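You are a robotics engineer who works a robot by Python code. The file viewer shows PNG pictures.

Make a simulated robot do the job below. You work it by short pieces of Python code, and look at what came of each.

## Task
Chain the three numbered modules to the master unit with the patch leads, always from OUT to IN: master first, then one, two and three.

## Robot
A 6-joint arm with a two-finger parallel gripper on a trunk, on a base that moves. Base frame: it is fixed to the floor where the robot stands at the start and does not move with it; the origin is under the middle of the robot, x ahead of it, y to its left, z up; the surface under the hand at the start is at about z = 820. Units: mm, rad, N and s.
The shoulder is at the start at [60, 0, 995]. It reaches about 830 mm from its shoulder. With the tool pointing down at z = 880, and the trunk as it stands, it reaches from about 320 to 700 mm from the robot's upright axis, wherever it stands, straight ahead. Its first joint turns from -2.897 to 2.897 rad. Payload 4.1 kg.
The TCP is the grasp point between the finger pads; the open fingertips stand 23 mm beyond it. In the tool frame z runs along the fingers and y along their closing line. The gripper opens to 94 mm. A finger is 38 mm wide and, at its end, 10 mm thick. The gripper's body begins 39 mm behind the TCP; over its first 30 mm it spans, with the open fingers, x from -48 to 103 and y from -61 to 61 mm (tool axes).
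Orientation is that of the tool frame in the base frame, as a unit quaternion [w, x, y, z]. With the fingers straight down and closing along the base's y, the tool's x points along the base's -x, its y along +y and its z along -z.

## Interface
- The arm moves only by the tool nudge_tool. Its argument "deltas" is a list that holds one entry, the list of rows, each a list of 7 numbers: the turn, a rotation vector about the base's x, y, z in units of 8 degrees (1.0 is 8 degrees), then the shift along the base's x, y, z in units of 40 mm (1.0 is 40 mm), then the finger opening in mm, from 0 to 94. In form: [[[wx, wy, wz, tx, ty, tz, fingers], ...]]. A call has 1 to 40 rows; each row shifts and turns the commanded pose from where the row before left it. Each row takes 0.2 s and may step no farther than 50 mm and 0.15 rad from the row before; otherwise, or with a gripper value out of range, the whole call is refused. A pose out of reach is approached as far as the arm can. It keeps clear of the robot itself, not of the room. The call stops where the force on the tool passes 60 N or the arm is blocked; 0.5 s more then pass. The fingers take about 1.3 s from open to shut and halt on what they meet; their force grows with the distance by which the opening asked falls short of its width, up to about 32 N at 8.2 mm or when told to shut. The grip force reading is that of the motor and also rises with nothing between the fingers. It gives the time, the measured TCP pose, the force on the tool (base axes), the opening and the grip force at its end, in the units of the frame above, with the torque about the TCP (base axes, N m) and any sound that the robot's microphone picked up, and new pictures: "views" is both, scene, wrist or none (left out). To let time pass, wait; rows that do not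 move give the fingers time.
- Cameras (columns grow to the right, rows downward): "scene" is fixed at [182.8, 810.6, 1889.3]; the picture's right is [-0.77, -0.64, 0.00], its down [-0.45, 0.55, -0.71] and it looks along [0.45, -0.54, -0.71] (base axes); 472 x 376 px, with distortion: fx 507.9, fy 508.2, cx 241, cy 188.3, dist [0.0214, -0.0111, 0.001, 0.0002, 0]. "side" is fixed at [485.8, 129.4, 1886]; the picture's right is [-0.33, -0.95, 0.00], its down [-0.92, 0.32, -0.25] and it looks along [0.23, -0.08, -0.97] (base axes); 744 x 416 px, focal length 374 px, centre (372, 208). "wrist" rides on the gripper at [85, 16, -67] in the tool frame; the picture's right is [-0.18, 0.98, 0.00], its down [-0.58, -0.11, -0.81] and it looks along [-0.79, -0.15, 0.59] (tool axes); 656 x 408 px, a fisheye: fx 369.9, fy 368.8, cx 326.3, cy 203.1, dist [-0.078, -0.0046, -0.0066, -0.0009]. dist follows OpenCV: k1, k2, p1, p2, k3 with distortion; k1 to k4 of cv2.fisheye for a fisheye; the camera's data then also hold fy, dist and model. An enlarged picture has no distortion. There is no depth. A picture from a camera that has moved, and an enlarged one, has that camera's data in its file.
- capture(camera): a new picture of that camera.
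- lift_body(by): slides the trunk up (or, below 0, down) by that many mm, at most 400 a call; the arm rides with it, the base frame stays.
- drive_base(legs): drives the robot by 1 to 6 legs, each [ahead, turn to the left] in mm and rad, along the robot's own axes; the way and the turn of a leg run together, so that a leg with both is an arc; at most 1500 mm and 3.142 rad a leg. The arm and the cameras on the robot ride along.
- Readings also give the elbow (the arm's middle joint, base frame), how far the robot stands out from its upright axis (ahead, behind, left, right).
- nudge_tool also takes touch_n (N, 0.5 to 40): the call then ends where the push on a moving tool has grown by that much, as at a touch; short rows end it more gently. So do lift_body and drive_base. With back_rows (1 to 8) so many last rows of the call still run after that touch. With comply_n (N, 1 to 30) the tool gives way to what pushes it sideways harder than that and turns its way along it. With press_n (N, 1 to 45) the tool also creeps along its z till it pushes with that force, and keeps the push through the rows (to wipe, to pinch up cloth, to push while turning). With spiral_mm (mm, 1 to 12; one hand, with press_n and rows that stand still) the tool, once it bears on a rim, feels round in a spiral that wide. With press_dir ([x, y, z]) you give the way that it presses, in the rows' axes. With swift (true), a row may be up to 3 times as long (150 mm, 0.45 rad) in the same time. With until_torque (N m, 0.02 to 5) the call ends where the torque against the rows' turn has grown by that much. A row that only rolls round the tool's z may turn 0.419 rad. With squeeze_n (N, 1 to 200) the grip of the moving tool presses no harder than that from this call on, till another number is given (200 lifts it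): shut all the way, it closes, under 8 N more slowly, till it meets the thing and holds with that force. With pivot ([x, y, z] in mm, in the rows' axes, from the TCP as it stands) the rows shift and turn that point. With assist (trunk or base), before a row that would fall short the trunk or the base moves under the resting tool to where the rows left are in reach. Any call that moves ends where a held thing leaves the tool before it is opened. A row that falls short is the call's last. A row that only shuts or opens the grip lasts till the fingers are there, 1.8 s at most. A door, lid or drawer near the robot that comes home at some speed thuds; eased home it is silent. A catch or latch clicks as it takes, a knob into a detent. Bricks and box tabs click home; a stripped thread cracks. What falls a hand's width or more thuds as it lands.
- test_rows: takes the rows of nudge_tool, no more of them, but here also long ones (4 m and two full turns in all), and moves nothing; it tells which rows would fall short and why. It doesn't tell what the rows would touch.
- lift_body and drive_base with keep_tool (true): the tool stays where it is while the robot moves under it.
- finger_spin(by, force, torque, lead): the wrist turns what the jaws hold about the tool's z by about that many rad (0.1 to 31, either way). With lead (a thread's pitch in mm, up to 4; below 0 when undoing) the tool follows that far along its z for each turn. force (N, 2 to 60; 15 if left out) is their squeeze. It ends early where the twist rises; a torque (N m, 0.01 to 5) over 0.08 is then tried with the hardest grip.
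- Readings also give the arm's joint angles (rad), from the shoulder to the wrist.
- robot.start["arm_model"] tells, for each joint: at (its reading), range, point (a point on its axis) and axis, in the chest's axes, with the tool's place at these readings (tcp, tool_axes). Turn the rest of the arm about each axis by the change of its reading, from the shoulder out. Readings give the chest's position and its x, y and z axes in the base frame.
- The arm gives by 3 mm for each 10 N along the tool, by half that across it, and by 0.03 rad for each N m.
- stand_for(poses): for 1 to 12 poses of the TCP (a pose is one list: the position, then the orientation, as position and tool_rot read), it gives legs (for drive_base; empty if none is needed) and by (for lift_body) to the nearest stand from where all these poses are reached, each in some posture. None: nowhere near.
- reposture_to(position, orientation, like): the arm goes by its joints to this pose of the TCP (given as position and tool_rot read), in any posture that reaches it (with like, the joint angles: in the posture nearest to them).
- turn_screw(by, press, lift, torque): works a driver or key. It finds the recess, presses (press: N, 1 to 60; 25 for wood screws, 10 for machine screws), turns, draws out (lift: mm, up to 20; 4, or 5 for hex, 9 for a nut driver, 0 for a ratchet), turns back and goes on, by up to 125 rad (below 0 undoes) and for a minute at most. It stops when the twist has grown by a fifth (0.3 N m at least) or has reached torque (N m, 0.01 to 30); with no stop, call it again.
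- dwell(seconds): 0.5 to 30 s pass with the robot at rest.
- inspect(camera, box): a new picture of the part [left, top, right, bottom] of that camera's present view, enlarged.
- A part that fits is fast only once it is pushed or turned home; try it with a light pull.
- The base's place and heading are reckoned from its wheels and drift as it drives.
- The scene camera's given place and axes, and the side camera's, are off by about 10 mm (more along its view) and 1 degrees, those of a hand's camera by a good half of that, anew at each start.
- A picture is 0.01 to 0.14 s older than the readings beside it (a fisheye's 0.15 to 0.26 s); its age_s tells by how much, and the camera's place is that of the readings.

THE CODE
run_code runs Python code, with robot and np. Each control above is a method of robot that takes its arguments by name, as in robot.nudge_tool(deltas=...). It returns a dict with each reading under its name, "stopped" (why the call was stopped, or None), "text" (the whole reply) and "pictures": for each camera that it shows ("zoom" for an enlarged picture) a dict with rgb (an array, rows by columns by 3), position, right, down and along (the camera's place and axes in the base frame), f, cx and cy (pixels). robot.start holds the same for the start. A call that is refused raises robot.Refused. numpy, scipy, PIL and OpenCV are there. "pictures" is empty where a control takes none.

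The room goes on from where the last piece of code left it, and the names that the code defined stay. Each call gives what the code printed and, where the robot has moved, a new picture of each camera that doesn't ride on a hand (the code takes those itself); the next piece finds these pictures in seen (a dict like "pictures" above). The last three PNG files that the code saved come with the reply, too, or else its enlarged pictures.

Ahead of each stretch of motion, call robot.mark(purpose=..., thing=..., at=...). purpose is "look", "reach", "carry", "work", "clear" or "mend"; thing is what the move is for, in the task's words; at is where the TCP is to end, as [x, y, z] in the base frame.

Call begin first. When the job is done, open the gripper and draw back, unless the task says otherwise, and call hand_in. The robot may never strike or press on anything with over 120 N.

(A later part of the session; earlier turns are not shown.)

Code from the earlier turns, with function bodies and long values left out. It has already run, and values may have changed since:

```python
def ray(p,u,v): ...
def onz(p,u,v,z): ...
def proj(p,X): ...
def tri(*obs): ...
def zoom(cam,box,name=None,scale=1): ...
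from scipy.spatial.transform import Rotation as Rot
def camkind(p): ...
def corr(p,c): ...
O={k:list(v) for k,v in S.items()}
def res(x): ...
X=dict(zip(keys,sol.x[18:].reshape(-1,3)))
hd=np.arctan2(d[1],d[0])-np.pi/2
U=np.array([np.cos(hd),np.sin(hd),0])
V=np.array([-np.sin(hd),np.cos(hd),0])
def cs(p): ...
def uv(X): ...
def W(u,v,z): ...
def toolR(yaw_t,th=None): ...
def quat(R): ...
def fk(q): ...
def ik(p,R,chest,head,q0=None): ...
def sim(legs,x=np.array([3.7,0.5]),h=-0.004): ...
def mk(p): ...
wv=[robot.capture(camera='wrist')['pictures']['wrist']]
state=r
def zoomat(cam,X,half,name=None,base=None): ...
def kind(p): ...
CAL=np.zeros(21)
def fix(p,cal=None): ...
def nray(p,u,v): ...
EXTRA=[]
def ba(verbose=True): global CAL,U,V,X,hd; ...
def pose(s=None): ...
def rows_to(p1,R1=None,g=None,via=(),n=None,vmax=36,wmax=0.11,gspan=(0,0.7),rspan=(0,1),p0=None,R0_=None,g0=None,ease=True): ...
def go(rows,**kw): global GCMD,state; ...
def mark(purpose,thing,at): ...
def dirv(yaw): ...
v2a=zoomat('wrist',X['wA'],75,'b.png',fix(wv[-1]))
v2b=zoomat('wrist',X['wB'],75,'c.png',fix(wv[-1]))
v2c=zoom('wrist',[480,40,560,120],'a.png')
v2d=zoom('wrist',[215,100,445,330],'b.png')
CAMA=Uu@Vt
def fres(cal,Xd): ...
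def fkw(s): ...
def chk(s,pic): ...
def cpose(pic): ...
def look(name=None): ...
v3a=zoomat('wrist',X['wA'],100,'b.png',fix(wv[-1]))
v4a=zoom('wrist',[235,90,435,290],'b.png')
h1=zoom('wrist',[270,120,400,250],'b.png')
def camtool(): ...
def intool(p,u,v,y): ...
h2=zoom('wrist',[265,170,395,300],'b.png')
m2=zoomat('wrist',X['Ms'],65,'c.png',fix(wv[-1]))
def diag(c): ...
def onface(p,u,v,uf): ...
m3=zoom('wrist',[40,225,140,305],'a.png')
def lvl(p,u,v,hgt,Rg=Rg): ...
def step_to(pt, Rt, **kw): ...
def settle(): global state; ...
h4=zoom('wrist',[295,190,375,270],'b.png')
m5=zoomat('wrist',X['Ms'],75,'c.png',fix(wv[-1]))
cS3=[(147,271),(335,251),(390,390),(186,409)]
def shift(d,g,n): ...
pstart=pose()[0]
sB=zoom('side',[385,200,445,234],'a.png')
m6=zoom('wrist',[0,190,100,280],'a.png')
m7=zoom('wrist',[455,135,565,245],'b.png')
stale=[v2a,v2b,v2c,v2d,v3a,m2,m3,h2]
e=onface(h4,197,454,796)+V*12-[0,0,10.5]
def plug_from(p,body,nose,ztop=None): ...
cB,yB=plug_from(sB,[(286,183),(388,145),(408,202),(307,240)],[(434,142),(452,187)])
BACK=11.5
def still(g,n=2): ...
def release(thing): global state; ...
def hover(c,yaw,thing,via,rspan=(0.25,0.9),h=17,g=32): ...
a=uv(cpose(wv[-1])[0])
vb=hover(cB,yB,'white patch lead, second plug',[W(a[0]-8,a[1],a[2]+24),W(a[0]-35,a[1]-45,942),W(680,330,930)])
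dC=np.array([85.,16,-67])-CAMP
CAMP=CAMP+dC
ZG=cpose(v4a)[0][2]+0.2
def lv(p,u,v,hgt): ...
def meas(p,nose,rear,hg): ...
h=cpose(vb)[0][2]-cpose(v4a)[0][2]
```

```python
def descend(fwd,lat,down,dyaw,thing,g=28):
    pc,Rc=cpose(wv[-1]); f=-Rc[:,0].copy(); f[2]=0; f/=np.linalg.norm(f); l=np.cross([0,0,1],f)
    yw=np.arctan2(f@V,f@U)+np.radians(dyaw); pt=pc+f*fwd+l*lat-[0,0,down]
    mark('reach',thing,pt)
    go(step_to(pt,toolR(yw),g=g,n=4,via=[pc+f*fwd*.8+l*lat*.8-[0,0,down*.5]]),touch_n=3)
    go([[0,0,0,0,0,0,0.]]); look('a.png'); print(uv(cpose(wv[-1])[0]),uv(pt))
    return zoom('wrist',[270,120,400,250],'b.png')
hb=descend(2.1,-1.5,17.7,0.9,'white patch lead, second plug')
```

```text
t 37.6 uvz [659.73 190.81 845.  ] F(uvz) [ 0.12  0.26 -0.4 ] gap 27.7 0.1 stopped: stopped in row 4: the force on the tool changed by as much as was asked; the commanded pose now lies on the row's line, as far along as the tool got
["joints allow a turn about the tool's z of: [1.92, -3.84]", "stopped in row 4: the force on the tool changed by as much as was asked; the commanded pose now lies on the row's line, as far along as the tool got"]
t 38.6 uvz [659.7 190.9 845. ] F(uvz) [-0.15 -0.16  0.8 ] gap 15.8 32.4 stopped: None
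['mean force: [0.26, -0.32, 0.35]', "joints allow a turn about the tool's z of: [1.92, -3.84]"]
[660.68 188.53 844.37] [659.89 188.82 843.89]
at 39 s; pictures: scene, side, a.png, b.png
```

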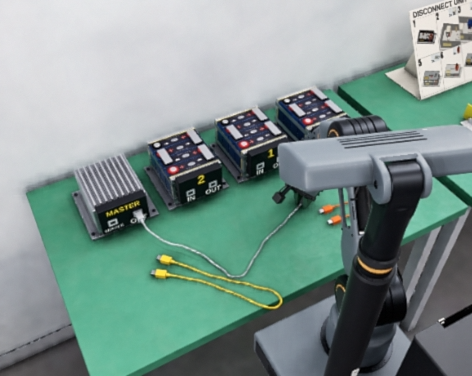

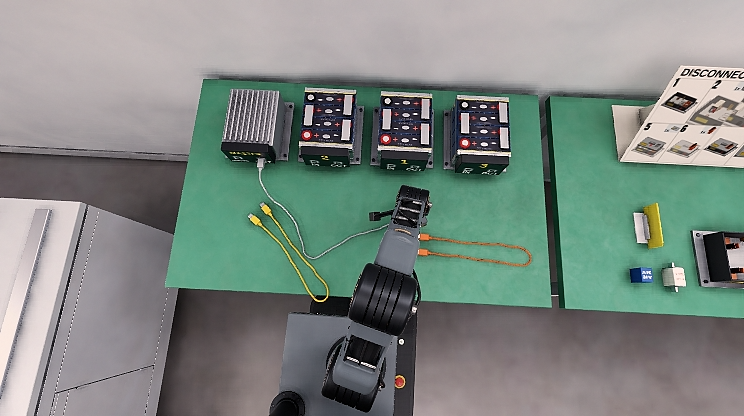

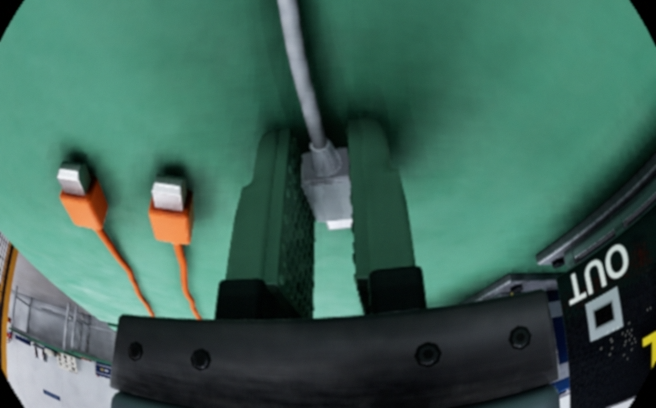

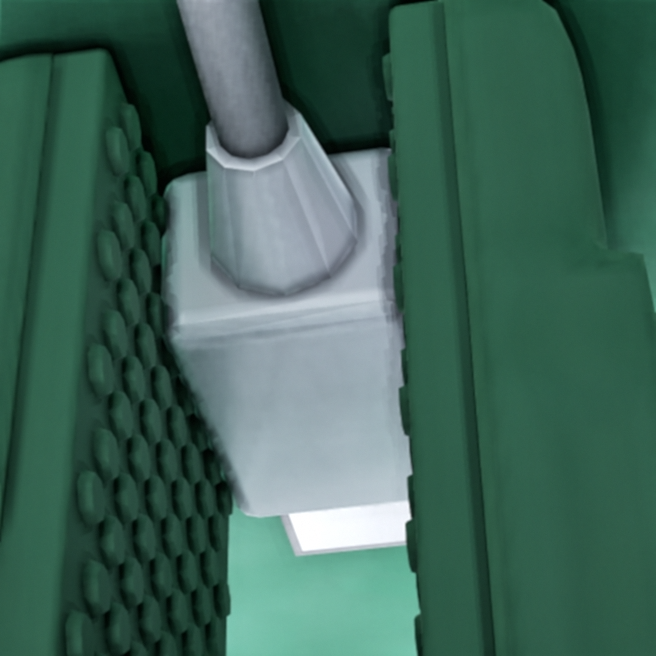

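```python
def nose_in_hand(p,u,v,hg=-14.5):
    n=lv(p,u,v,hg); print('nose corner',n); return n
def carry(key,n,thing,via,rspan=(0.12,0.75),gap=7,vmax=32):
    s=uv(X[key]); pt=W(s[0]-n[0]-gap,s[1]-(n[1]+6.05),s[2]-n[2]+4.05)
    rows=step_to(pt,toolR(0),g=0,via=list(via)+[pt-U*14+[0,0,2]],rspan=rspan,vmax=vmax)+still(0)
    t=robot.test_rows(deltas=[rows])['text']; print(len(rows),t); assert 'every row' in t
    mark('carry',thing,pt); go(rows); look('a.png'); pc,Rc=cpose(wv[-1]); print('at',uv(pc),'want',uv(pt),np.degrees(Rot.from_matrix(toolR(0)@Rc.T).as_rotvec()))
    return zoom('wrist',[295,190,375,270],'b.png')
print(lv(h1,291,544,-14.5))
nB=nose_in_hand(hb,296,556)
a=uv(cpose(wv[-1])[0])
hc=carry('1i',nB,'white patch lead to IN of module 1',[W(a[0]+3,a[1]+5,872),W(a[0]+35,a[1]+42,898)],vmax=20)
nb=zoomat('wrist',X['1o'],70,'c.png',fix(wv[-1]))
```

```text
[ 33.47  -6.27 -14.5 ]
nose corner [ 35.3   -6.19 -14.5 ]
25 every row is in reach
t 43.7 uvz [753.11 252.67 901.1 ] F(uvz) [-0.64 -0.57  0.1 ] gap 15.8 31.5 stopped: None
['mean force: [0.27, 0.13, -0.15]', "joints allow a turn about the tool's z of: [3.142, -2.793]"]
at [755.18 251.42 899.75] want [753.97 251.34 900.45] [ 0.02  0.2  -0.03]
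at 44 s; pictures: scene, side, a.png, b.png, c.png
```

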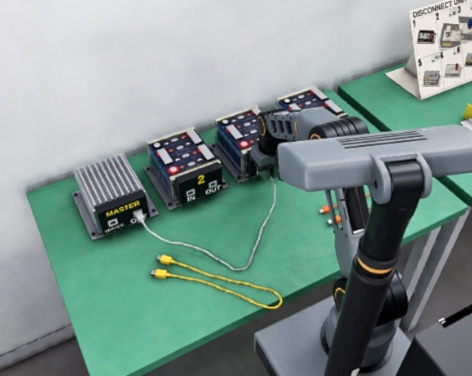

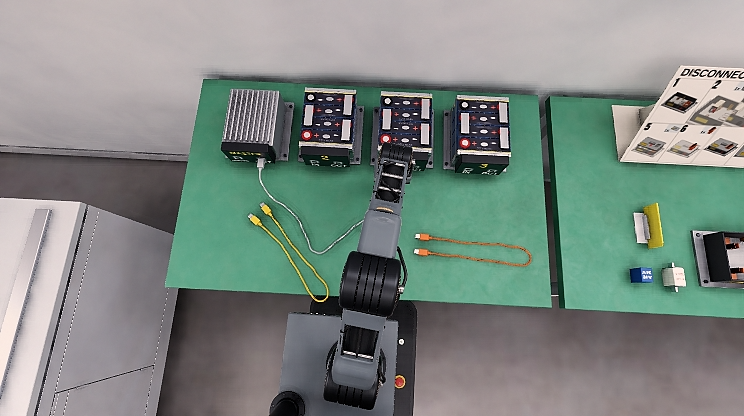

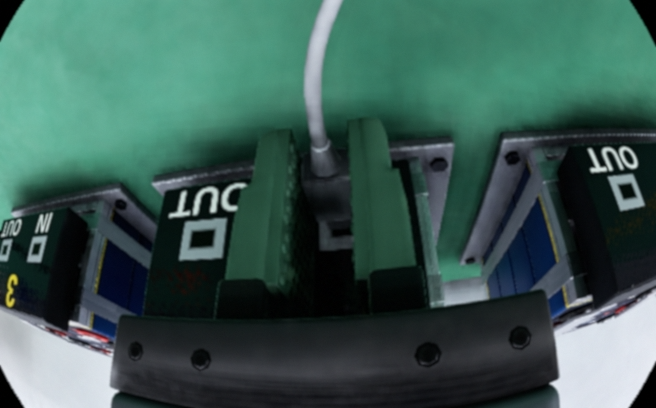

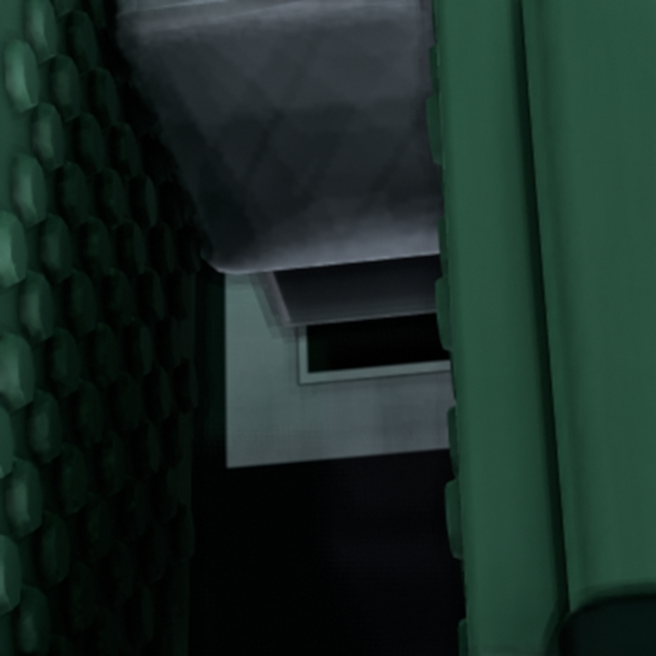

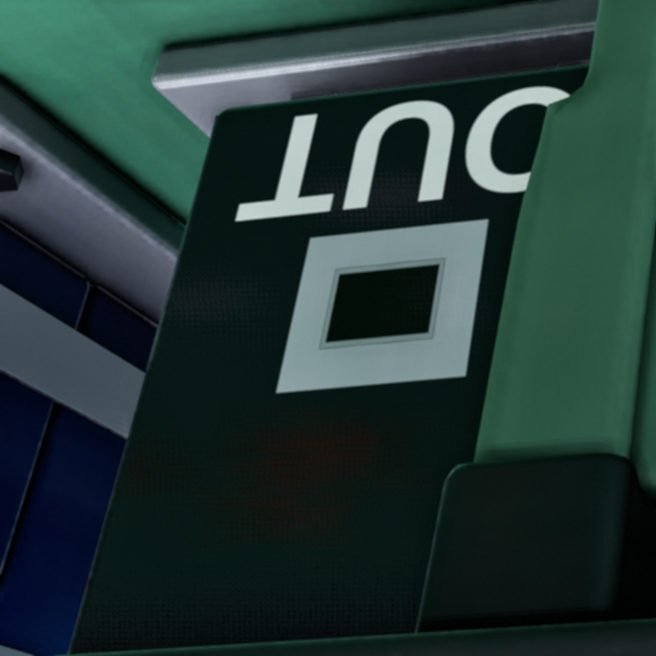

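```python
def offset(pz,frame_c,hole_c,nose_c,pn,ncorn,hg=-14.5):
    pc=uv(cpose(pz)[0]); out=None
    def at(uf_):
        b=[uv(onface(pn,*c,uf_)) for c in ncorn]; f=uv(onface(pz,*frame_c,uf_))
        return b,f,(b[1][1]+b[2][1]-b[0][1]-b[3][1])/2,(b[2][2]+b[3][2]-b[0][2]-b[1][2])/2,abs(b[3][1]-f[1])
    b,f,w,h,sp=at(796); cu=fix(pz)['position']@U
    est=[cu+(796-cu)*k for k in (24/w,20.95/h,68.4/sp)]; uf_=np.average(est,weights=[1,.7,2])
    b,f,w,h,sp=at(uf_); hole=uv(onface(pz,*hole_c,uf_)); n=pc+uv(lv_world(pz,*nose_c,hg))
    d=hole-n+[0,0.7,-0.55]
    print('face',np.round(est,1),'frame',f,'hole',hole,'nose',n,'neighbour',np.mean(b,0),'=> gap, left, up',d); return d
def lv_world(p,u,v,hgt):
    Rg=cpose(p)[1]; o,A=camtool(); o=Rg@o; d=Rg@A@nray(p,u,v); return o+d*(hgt-o[2])/d[2]
offset(h4,(197,454),(283,355),(281,312),m5,cS3)
c1o=[(310,237),(489,219),(466,377),(276,393)]
print(nray(hb,296,556)*1000,nray(hc,290,327)*1000)
d=offset(hc,(227,467),(308,372),(290,327),nb,c1o)
```

```text
face [797.6 797.8 797.1] frame [797.37 611.88 892.72] hole [797.37 617.23 886.7 ] nose [795.41 617.49 884.77] neighbour [797.37 692.44 882.29] => gap, left, up [1.95 0.44 1.37]
[  7.36  74.39 997.2 ] [  8.64  74.28 997.2 ]
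face [797.7 797.5 797. ] frame [797.27 240.16 891.28] hole [797.27 245.45 885.24] nose [790.83 245.39 885.25] neighbour [797.27 183.58 880.88] => gap, left, up [ 6.44  0.76 -0.56]
at 44 s; pictures: none, as the robot has not moved
```

```python
def insert(gap,left,up,thing):
    global pstart
    pstart=pose()[0]; mark('work',thing,pstart+U*(gap+12)+V*left+[0,0,up])
    a=min(2.5,gap-2)
    go(shift(U*a+V*left+[0,0,up],0,1)+shift(U*(gap+9.5-a),0,5),touch_n=10)
    tr=uv(pose()[0]-pstart); print('travel',tr)
    if tr[0]<gap+6.5: print('NOT IN'); return False
    go(still(0,6),press_n=20,press_dir=[float(a) for a in U]); print('travel',uv(pose()[0]-pstart))
    return 'snap' in state['text'] or 'click' in state['text']
def tug(thing):
    ph=pose()[0]; f=uv(state['wrist_force'])[0]; mark('work',thing+', light pull',ph)
    go(shift(-U*((3.5-f)/2.4),0,3)+still(0)); print('moved',uv(pose()[0]-ph),'pull',uv(state['mean force']))
ok=insert(6.4,0.8,-1.3,'white patch lead into IN of module 1'); print(ok)
if ok: tug('white patch lead at IN of module 1')
look('a.png'); zoom('wrist',[270,140,400,270],'b.png')
sY=zoom('side',[235,195,295,229],'c.png')
```

```text
t 45.3 uvz [767.15 253.75 900.1 ] F(uvz) [-4.18  0.01  0.6 ] gap 15.8 32.1 stopped: None
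["joints allow a turn about the tool's z of: [3.142, -2.793]"]
travel [14.04  1.08 -1.  ]
t 46.9 uvz [773.14 253.47 899.6 ] F(uvz) [-15.5    0.51   1.1 ] gap 15.8 32.2 stopped: None
['mean force: [-9.33, 3.19, 1.34]', "joints allow a turn about the tool's z of: [3.142, -2.793]", 'heard: snap']
travel [20.03  0.8  -1.5 ]
True
t 47.9 uvz [772.83 253.46 899.1 ] F(uvz) [ 5.6 -1.5 -1.5] gap 15.8 32.3 stopped: None
['mean force: [5.13, -2.74, -1.07]', "joints allow a turn about the tool's z of: [3.142, -2.793]"]
moved [-0.32 -0.01 -0.5 ] pull [ 5.77 -0.73 -1.07]
at 48 s; pictures: scene, side, a.png, b.png, c.png
```

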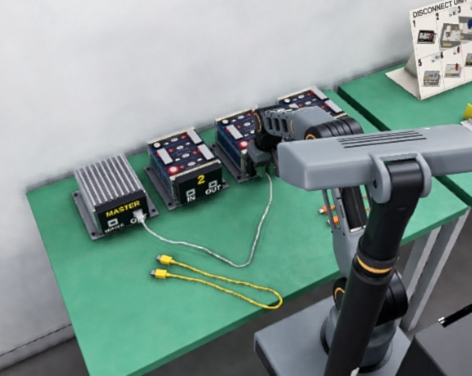

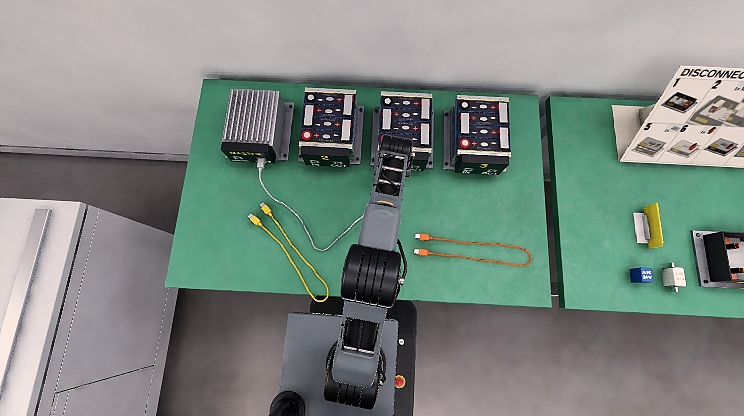

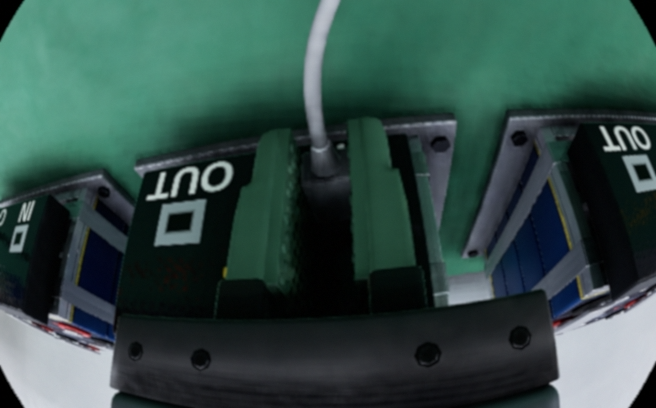

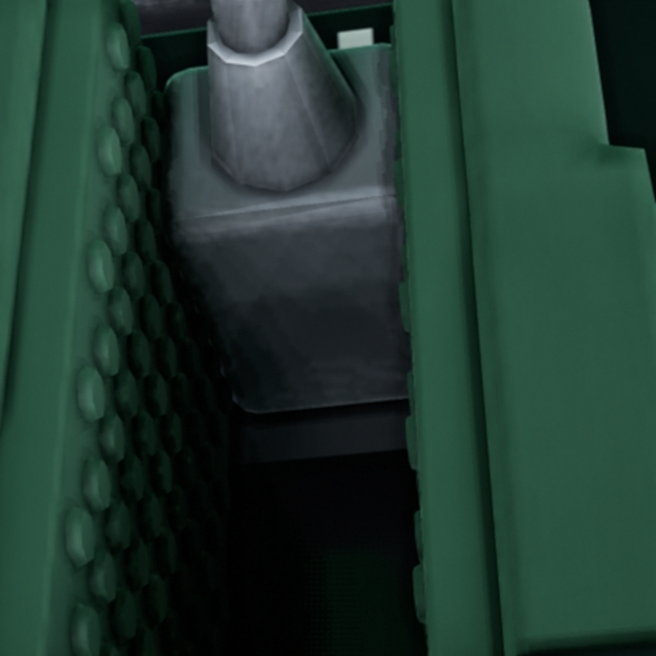

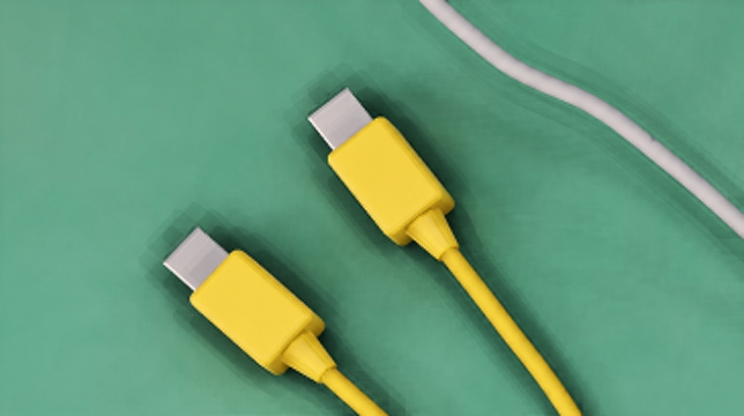

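```python
O['1o'].append((nb,*diag(c1o)))
e=onface(hc,227,467,797)+V*12-[0,0,10.5]; O['1i'].append((hc,*proj(fix(hc),e)[0]))
ba(False); print(hd,[(k,uv(X[k])) for k in ('1o','2i','2o','3i')])
cY,yY=plug_from(sY,[(449,193),(384,115),(327,157),(393,236)],[(346,87),(307,117)])
release('white patch lead at IN of module 1')
a=uv(cpose(wv[-1])[0])
vy=hover(cY,yY,'yellow patch lead, first plug',[W(a[0]-8,a[1],a[2]+24),W(a[0]-35,a[1]+45,942),W(665,500,930)])
```

```text
-0.3641876590001494 [('1o', array([796.47, 183.32, 881.49])), ('2i', array([796.48, 471.82, 881.82])), ('2o', array([796.41, 403.83, 881.64])), ('3i', array([796.32,  30.93, 881.8 ]))]
centre [660.78 607.21 832.3 ] yaw 44.3 44.9 len 25.6 25.0
t 49.3 uvz [773.28 253.35 899.8 ] F(uvz) [ 0.14 -0.37  1.1 ] gap 31.6 0.0 stopped: None
['mean force: [0.58, -0.53, -0.04]', "joints allow a turn about the tool's z of: [3.142, -2.793]"]
19 every row is in reach
t 53.2 uvz [648.29 600.61 860.3 ] F(uvz) [-1.2   0.61  0.1 ] gap 31.6 0.1 stopped: None
['mean force: [0.05, 0.2, -0.44]', "joints allow a turn about the tool's z of: [3.142, -2.793]"]
at [650.56 600.14 860.34] want [652.59 599.14 861.2 ]
at 53 s; pictures: scene, side, a.png, b.png
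```

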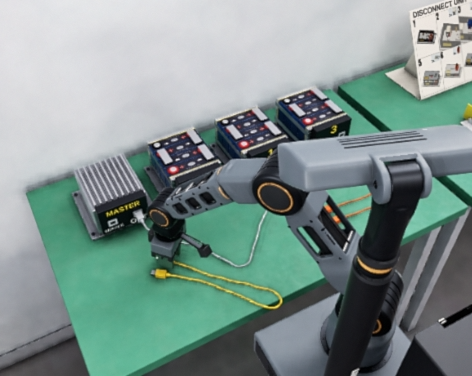

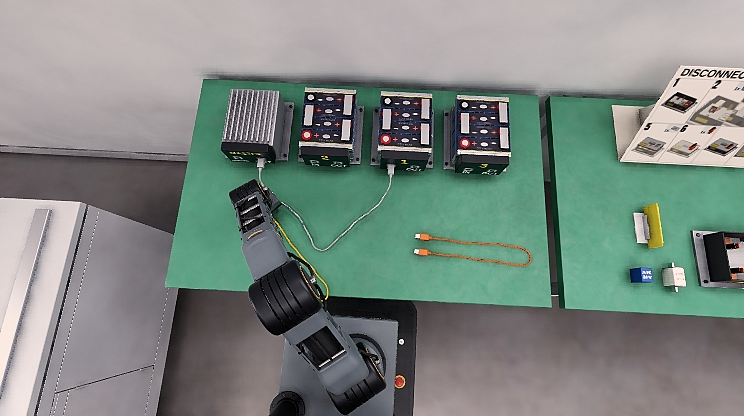

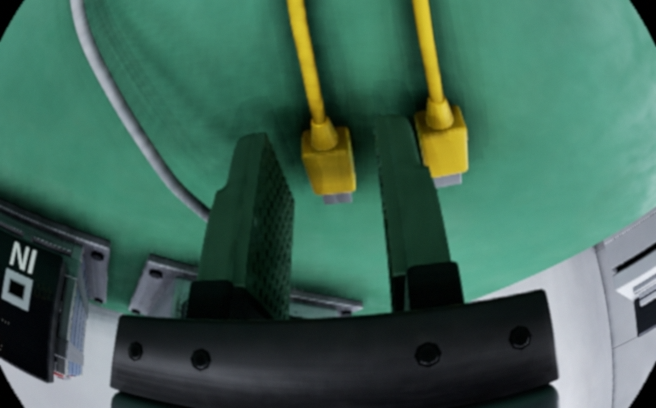

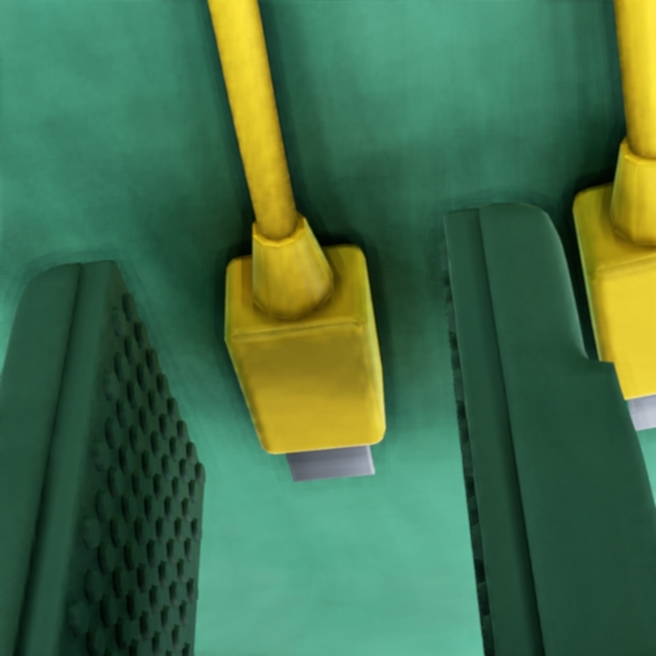

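```python
h=cpose(vy)[0][2]-844.2
for dh in (-1,0,1): meas(vy,[(294,481),(375,475)],[(225,337),(373,321)],-14.5-h+dh)
print(uv(cpose(vy)[0]),uv(pose()[0]),uv(fkw(state)[0]))
print('white cable',[lv(wv[-1],*c,z) for c in [(205,215),(170,185)] for z in (-39,-25)], 'other plug',lv(vy,592,282,-29))
```

```text
hg -31.6 nose [ 43.56  -2.86 -31.64] w 12.25 rear [  5.19  -1.62 -29.54] w 17.96 len 38.39 yaw -1.9 -3.4
hg -30.6 nose [ 41.92  -2.65 -30.64] w 12.1 rear [  3.97  -1.42 -28.54] w 17.75 len 37.97 yaw -1.9 -3.4
hg -29.6 nose [ 40.29  -2.44 -29.64] w 11.96 rear [  2.75  -1.22 -27.54] w 17.53 len 37.56 yaw -1.9 -3.4
[650.56 600.14 860.34] [648.29 600.61 860.3 ] [649.72 601.27 860.41]
white cable [array([ 52.72, -75.28, -39.  ]), array([ 30.26, -61.71, -25.  ]), array([ 22.5 , -80.07, -39.  ]), array([  4.59, -65.78, -25.  ])] other plug [  2.73  32.64 -29.  ]
at 53 s; pictures: none, as the robot has not moved
```

```python
hy=descend(5.8,-1.6,15.9,-2.0,'yellow patch lead, first plug',g=27)
```

```text
t 54.4 uvz [654.43 603.59 845.4 ] F(uvz) [0.69 1.01 0.2 ] gap 27.1 0.0 stopped: None
["joints allow a turn about the tool's z of: [3.142, -2.793]"]
t 55.1 uvz [654.49 603.72 845.3 ] F(uvz) [-0.1  -0.57  0.4 ] gap 15.7 32.2 stopped: None
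['mean force: [-0.11, 0.05, -0.17]', "joints allow a turn about the tool's z of: [3.142, -2.793]"]
[657.06 601.96 845.23] [655.82 603.06 844.44]
at 55 s; pictures: scene, side, a.png, b.png
```

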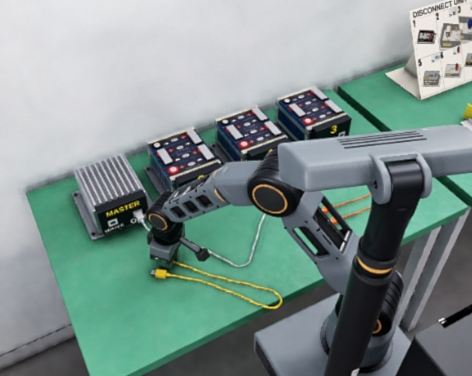

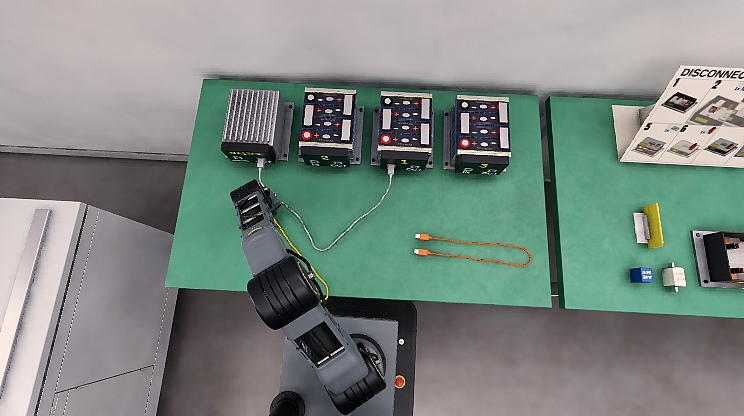

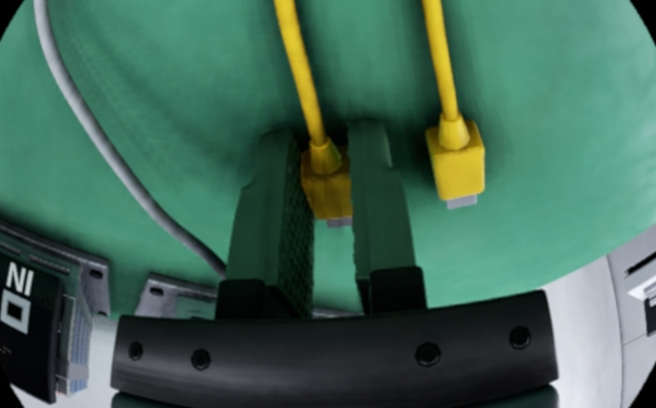

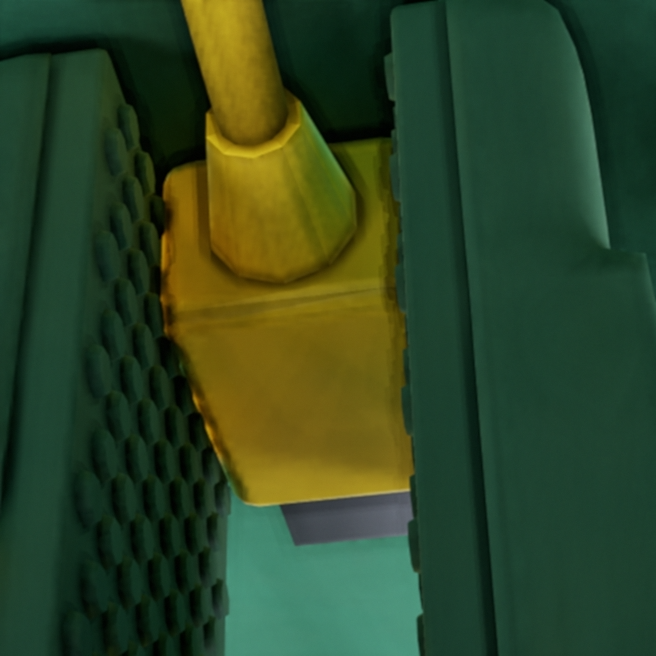

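```python
HG=-15.2
nY=nose_in_hand(hy,295,546,HG); nY2=nY+[0,0,0.7]
a=uv(cpose(wv[-1])[0])
hc=carry('1o',nY2,'yellow patch lead to OUT of module 1',[W(a[0],a[1]-4,880),W(a[0]+2,a[1]-60,922),W(672,330,930),W(700,205,915)],rspan=(0.12,0.6),vmax=34)
nb=zoom('wrist',[425,160,565,300],'c.png')
```

```text
nose corner [ 34.72  -6.25 -15.2 ]
23 every row is in reach
t 60.0 uvz [752.21 184.53 901.5 ] F(uvz) [ 0.25  0.74 -0.3 ] gap 15.7 32.3 stopped: None
['mean force: [-0.32, 0.34, -0.2]', "joints allow a turn about the tool's z of: [3.316, -2.618]"]
at [754.55 182.34 900.48] want [754.75 183.52 900.04] [0.09 0.03 0.36]
at 60 s; pictures: scene, side, a.png, b.png, c.png
```

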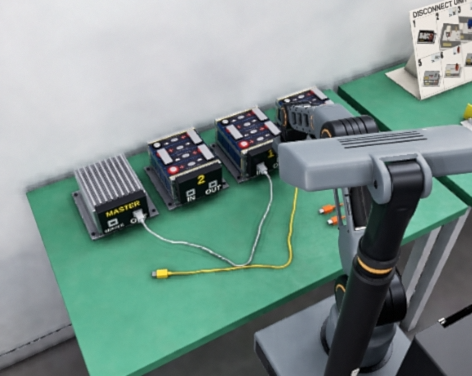

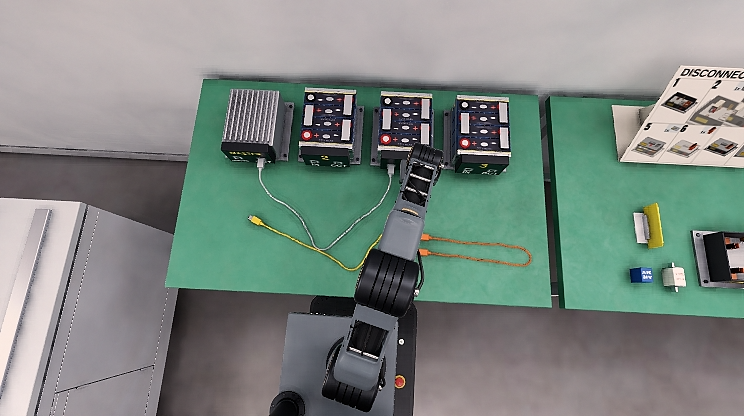

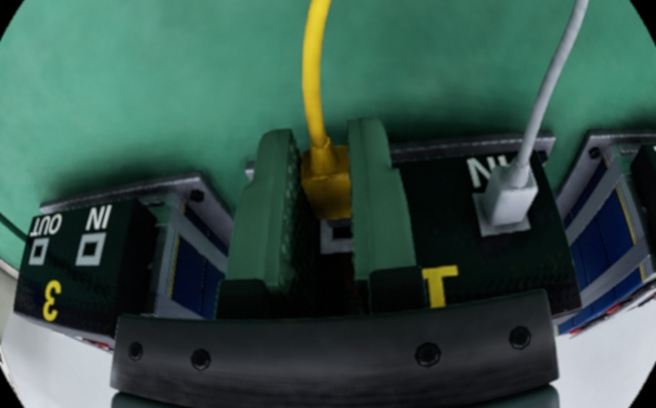

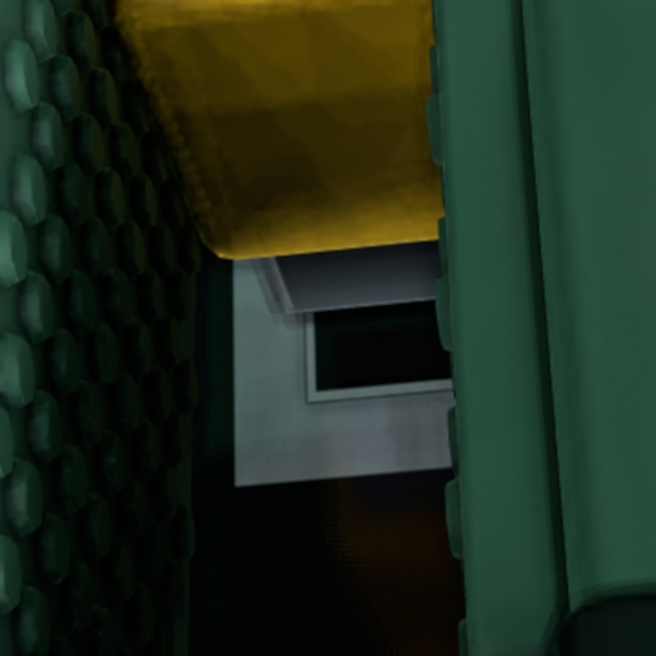

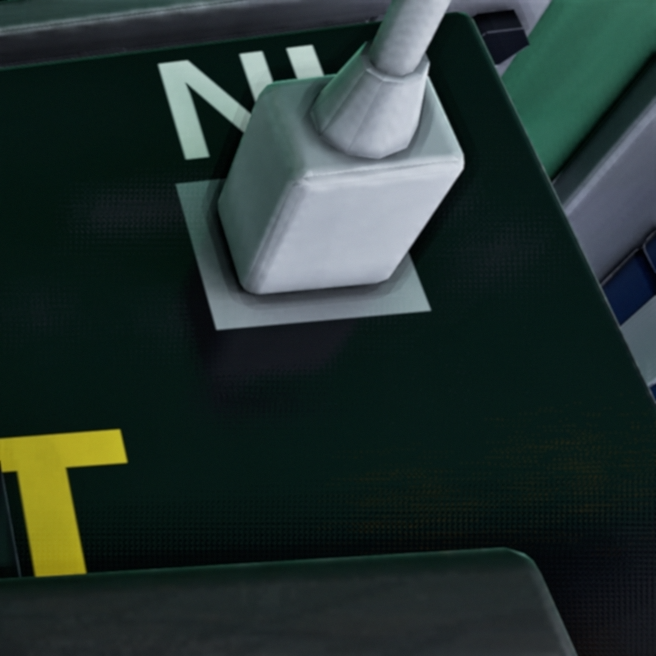

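```python
b0,b2,b3=[onface(nb,*c,797) for c in [(175,184),(431,311),(216,330)]]
hid=tuple(proj(fix(nb),b0+b2-b3)[0]); print(hid)
d=offset(hc,(235,487),(316,391),(289,314),nb,[(175,184),hid,(431,311),(216,330)],hg=HG)
```

```text
(np.float64(373.50306631497654), np.float64(162.95838223093455))
face [797.4 797.8 796.8] frame [797.14 171.15 893.09] hole [797.14 176.44 887.01] nose [789.64 176.06 885.28] neighbour [797.14 251.71 882.64] => gap, left, up [7.49 1.08 1.18]
at 60 s; pictures: none, as the robot has not moved
```

```python
ok=insert(8.0,1.1,0.5,'yellow patch lead into OUT of module 1'); print(ok)
if ok: tug('yellow patch lead at OUT of module 1')
look('a.png'); zoom('wrist',[270,140,400,270],'b.png')
sY=zoom('side',[228,203,288,237],'c.png')
```

```text
t 61.6 uvz [767.47 184.36 901.3 ] F(uvz) [-6.71 -1.49  1.  ] gap 15.7 32.5 stopped: None
["joints allow a turn about the tool's z of: [3.142, -2.618]"]
travel [15.26 -0.17 -0.2 ]
t 63.3 uvz [773.49 184.3  901.2 ] F(uvz) [-17.45  -2.8    0.9 ] gap 15.7 31.9 stopped: None
['mean force: [-11.35, 2.03, 1.01]', "joints allow a turn about the tool's z of: [3.142, -2.618]", 'heard: snap']
travel [21.28 -0.24 -0.3 ]
True
t 64.3 uvz [773.13 184.38 900.8 ] F(uvz) [ 5.64 -3.84 -1.1 ] gap 15.7 31.9 stopped: None
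['mean force: [4.27, -6.37, -1.49]', "joints allow a turn about the tool's z of: [3.142, -2.618]"]
moved [-0.35  0.08 -0.4 ] pull [ 6.26 -4.43 -1.49]
at 64 s; pictures: scene, side, a.png, b.png, c.png
```

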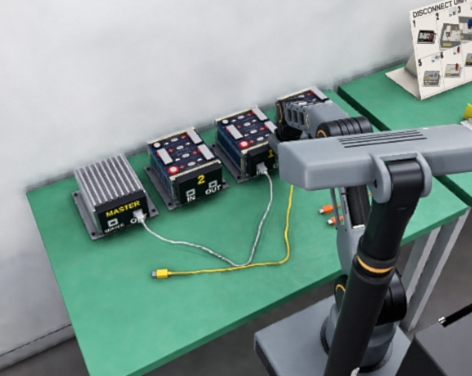

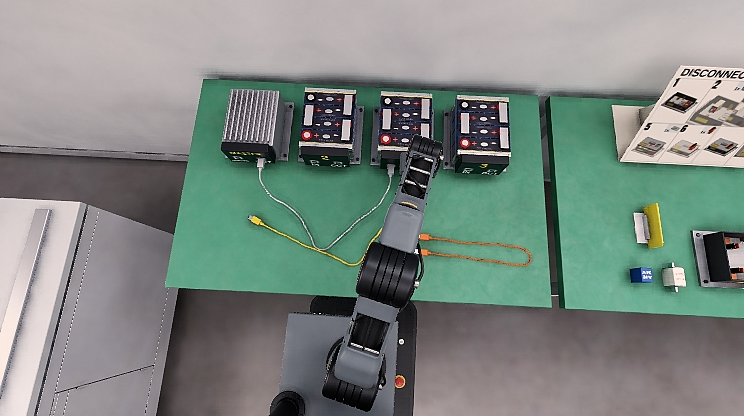

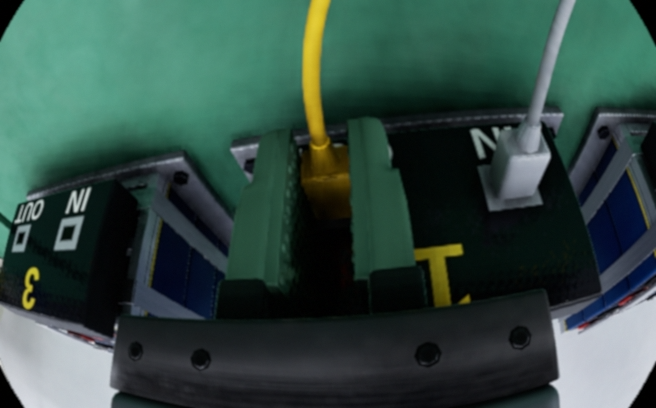

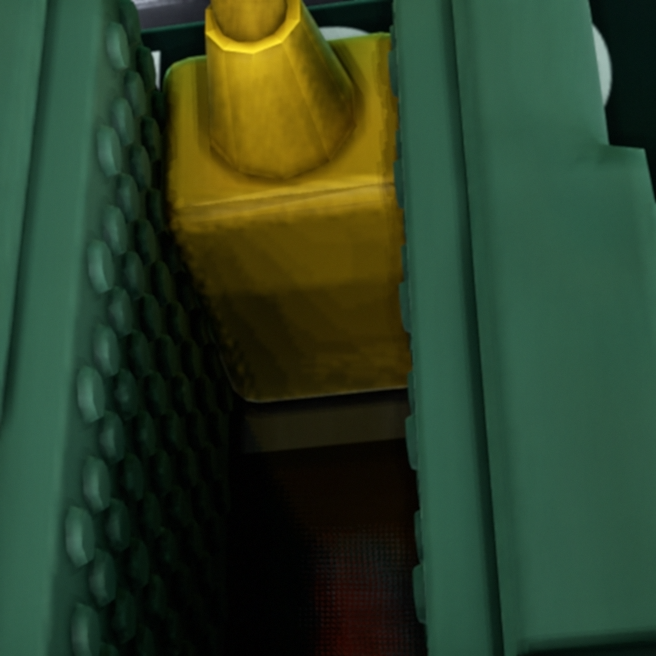

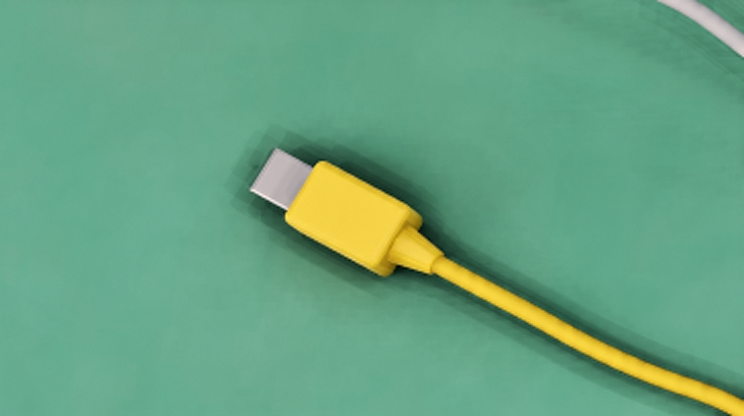

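```python
cY,yY=plug_from(sY,[(413,209),(319,158),(283,218),(377,269)],[(276,148),(249,189)])
release('yellow patch lead at OUT of module 1')
a=uv(cpose(wv[-1])[0])
vy=hover(cY,yY,'yellow patch lead, second plug',[W(a[0]-8,a[1],a[2]+26),W(a[0]-35,a[1]+45,945),W(635,510,930)])
zoom('side',[240,140,440,290],'c.png');
```

```text
centre [626.28 632.9  832.3 ] yaw 65.0 65.4 len 26.2 24.6
t 66.0 uvz [773.26 184.32 900.7 ] F(uvz) [1.19 0.24 0.7 ] gap 31.6 0.2 stopped: None
['mean force: [-0.21, -0.05, -0.16]', "joints allow a turn about the tool's z of: [3.142, -2.618]"]
24 every row is in reach
t 70.8 uvz [617.93 626.92 862.8 ] F(uvz) [-0.15 -0.16 -0.8 ] gap 31.6 0.1 stopped: None
['mean force: [0.11, -0.01, -0.14]', "joints allow a turn about the tool's z of: [3.491, -2.443]"]
at [618.62 625.   862.19] want [621.45 622.46 861.2 ]
at 71 s; pictures: scene, side, a.png, b.png, c.png
```

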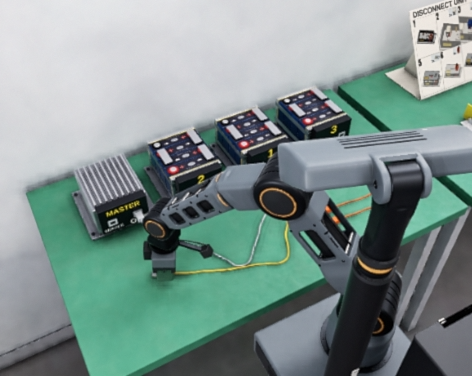

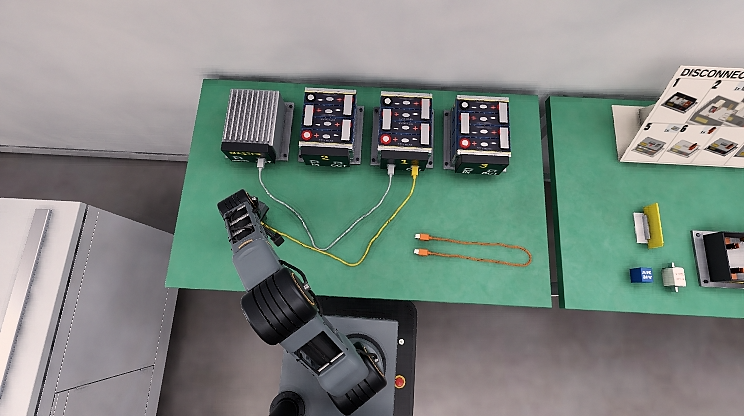

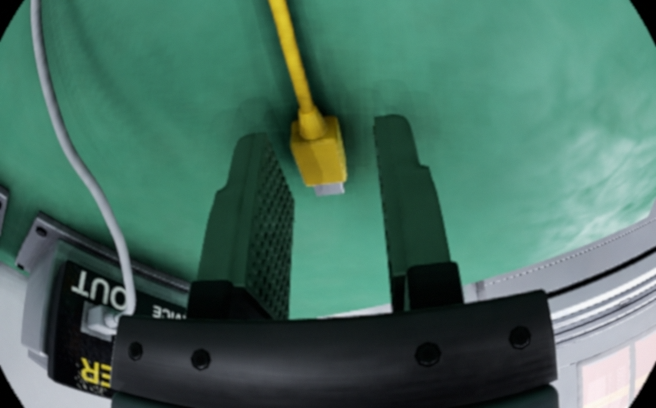

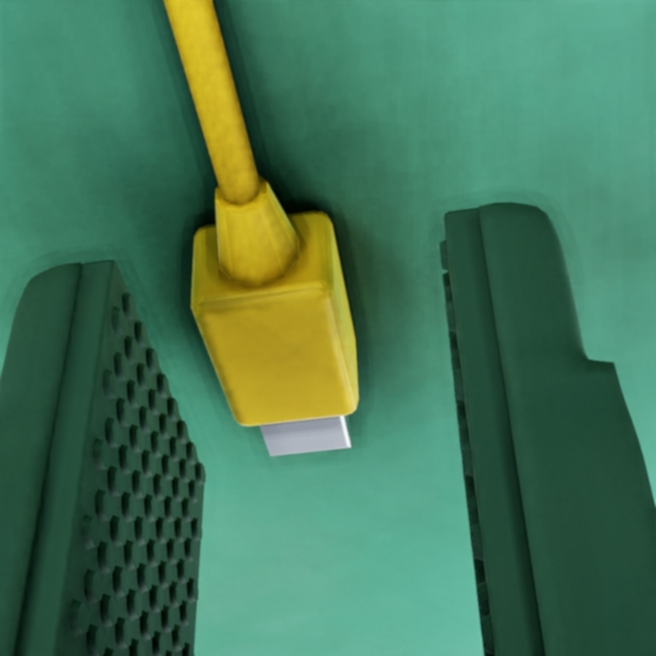

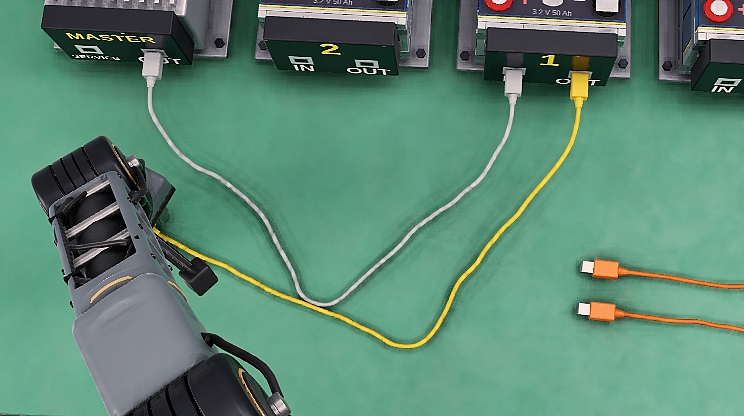

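```python
h=cpose(vy)[0][2]-844.2
for dh in (-1,0,1): meas(vy,[(270,457),(352,448)],[(191,308),(332,289)],-14.5-h+dh)
print(uv(cpose(vy)[0]),uv(pose()[0]),uv(fkw(state)[0]))
```

```text
hg -33.5 nose [ 38.31  -5.54 -33.49] w 12.29 rear [  0.86  -5.32 -31.39] w 17.02 len 37.46 yaw -0.3 -0.0
hg -32.5 nose [ 36.78  -5.3  -32.49] w 12.15 rear [ -0.27  -5.09 -30.39] w 16.82 len 37.06 yaw -0.3 -0.0
hg -31.5 nose [ 35.25  -5.07 -31.49] w 12.01 rear [ -1.41  -4.85 -29.39] w 16.62 len 36.66 yaw -0.3 -0.0
[618.62 625.   862.19] [617.93 626.92 862.8 ] [616.74 627.1  862.17]
at 71 s; pictures: none, as the robot has not moved
```

```python
hy=descend(0.7,-5.5,17.9,0,'yellow patch lead, second plug',g=28)
```

```text
t 72.1 uvz [621.38 623.74 845.4 ] F(uvz) [-0.2   0.24  0.2 ] gap 28.1 0.1 stopped: None
["joints allow a turn about the tool's z of: [3.491, -2.443]"]
t 73.1 uvz [621.48 623.78 845.4 ] F(uvz) [0.27 0.42 1.2 ] gap 15.8 32.2 stopped: None
['mean force: [-0.1, -0.09, -0.33]', "joints allow a turn about the tool's z of: [3.491, -2.443]"]
[623.22 622.91 844.25] [623.92 623.37 844.29]
at 73 s; pictures: scene, side, a.png, b.png
```

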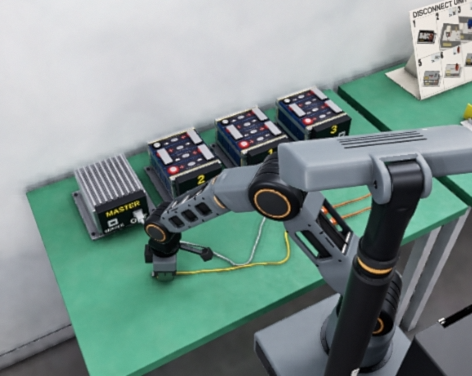

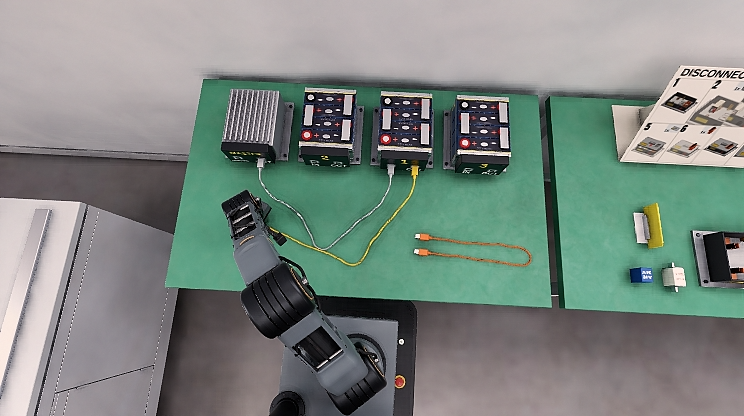

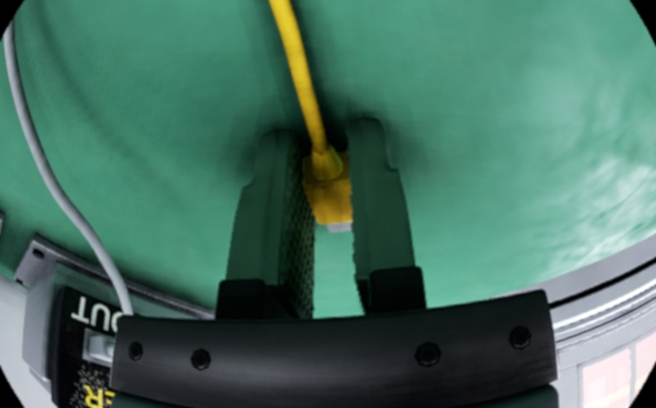

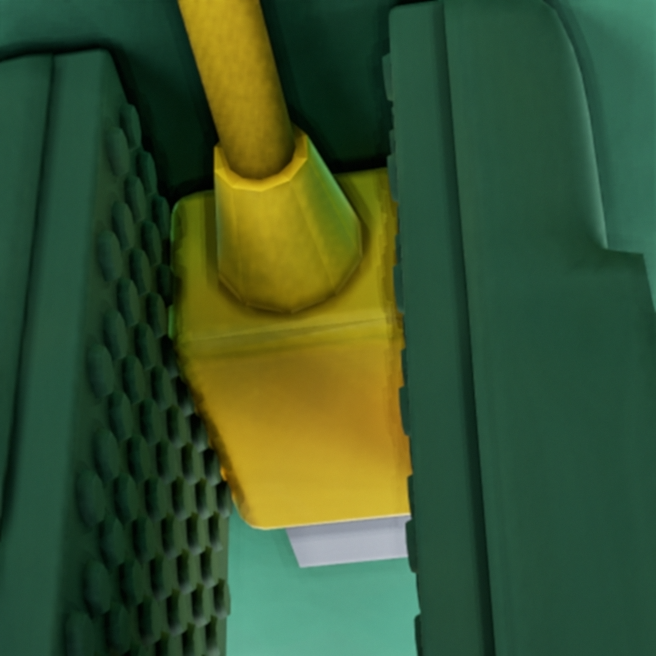

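```python
HG=-14.9
nY=nose_in_hand(hy,300,568,HG); nY2=nY+[0,0,0.7]
a=uv(cpose(wv[-1])[0])
hc=carry('2i',nY2,'yellow patch lead to IN of module 2',[W(a[0],a[1]-4,878),W(a[0]+15,a[1]-50,915),W(690,490,915)],rspan=(0.12,0.75),vmax=26)
nb=zoomat('wrist',X['2o'],70,'c.png',fix(wv[-1]))
```

```text
nose corner [ 38.31  -6.37 -14.9 ]
24 every row is in reach
t 78.0 uvz [748.61 474.15 901.  ] F(uvz) [0.17 0.39 0.1 ] gap 15.9 31.6 stopped: None
['mean force: [0.09, 0.08, -0.05]', "joints allow a turn about the tool's z of: [2.618, -3.316]"]
at [750.53 471.78 900.13] want [751.16 472.14 900.07] [-0.12  0.05  0.1 ]
at 78 s; pictures: scene, side, a.png, b.png, c.png
```

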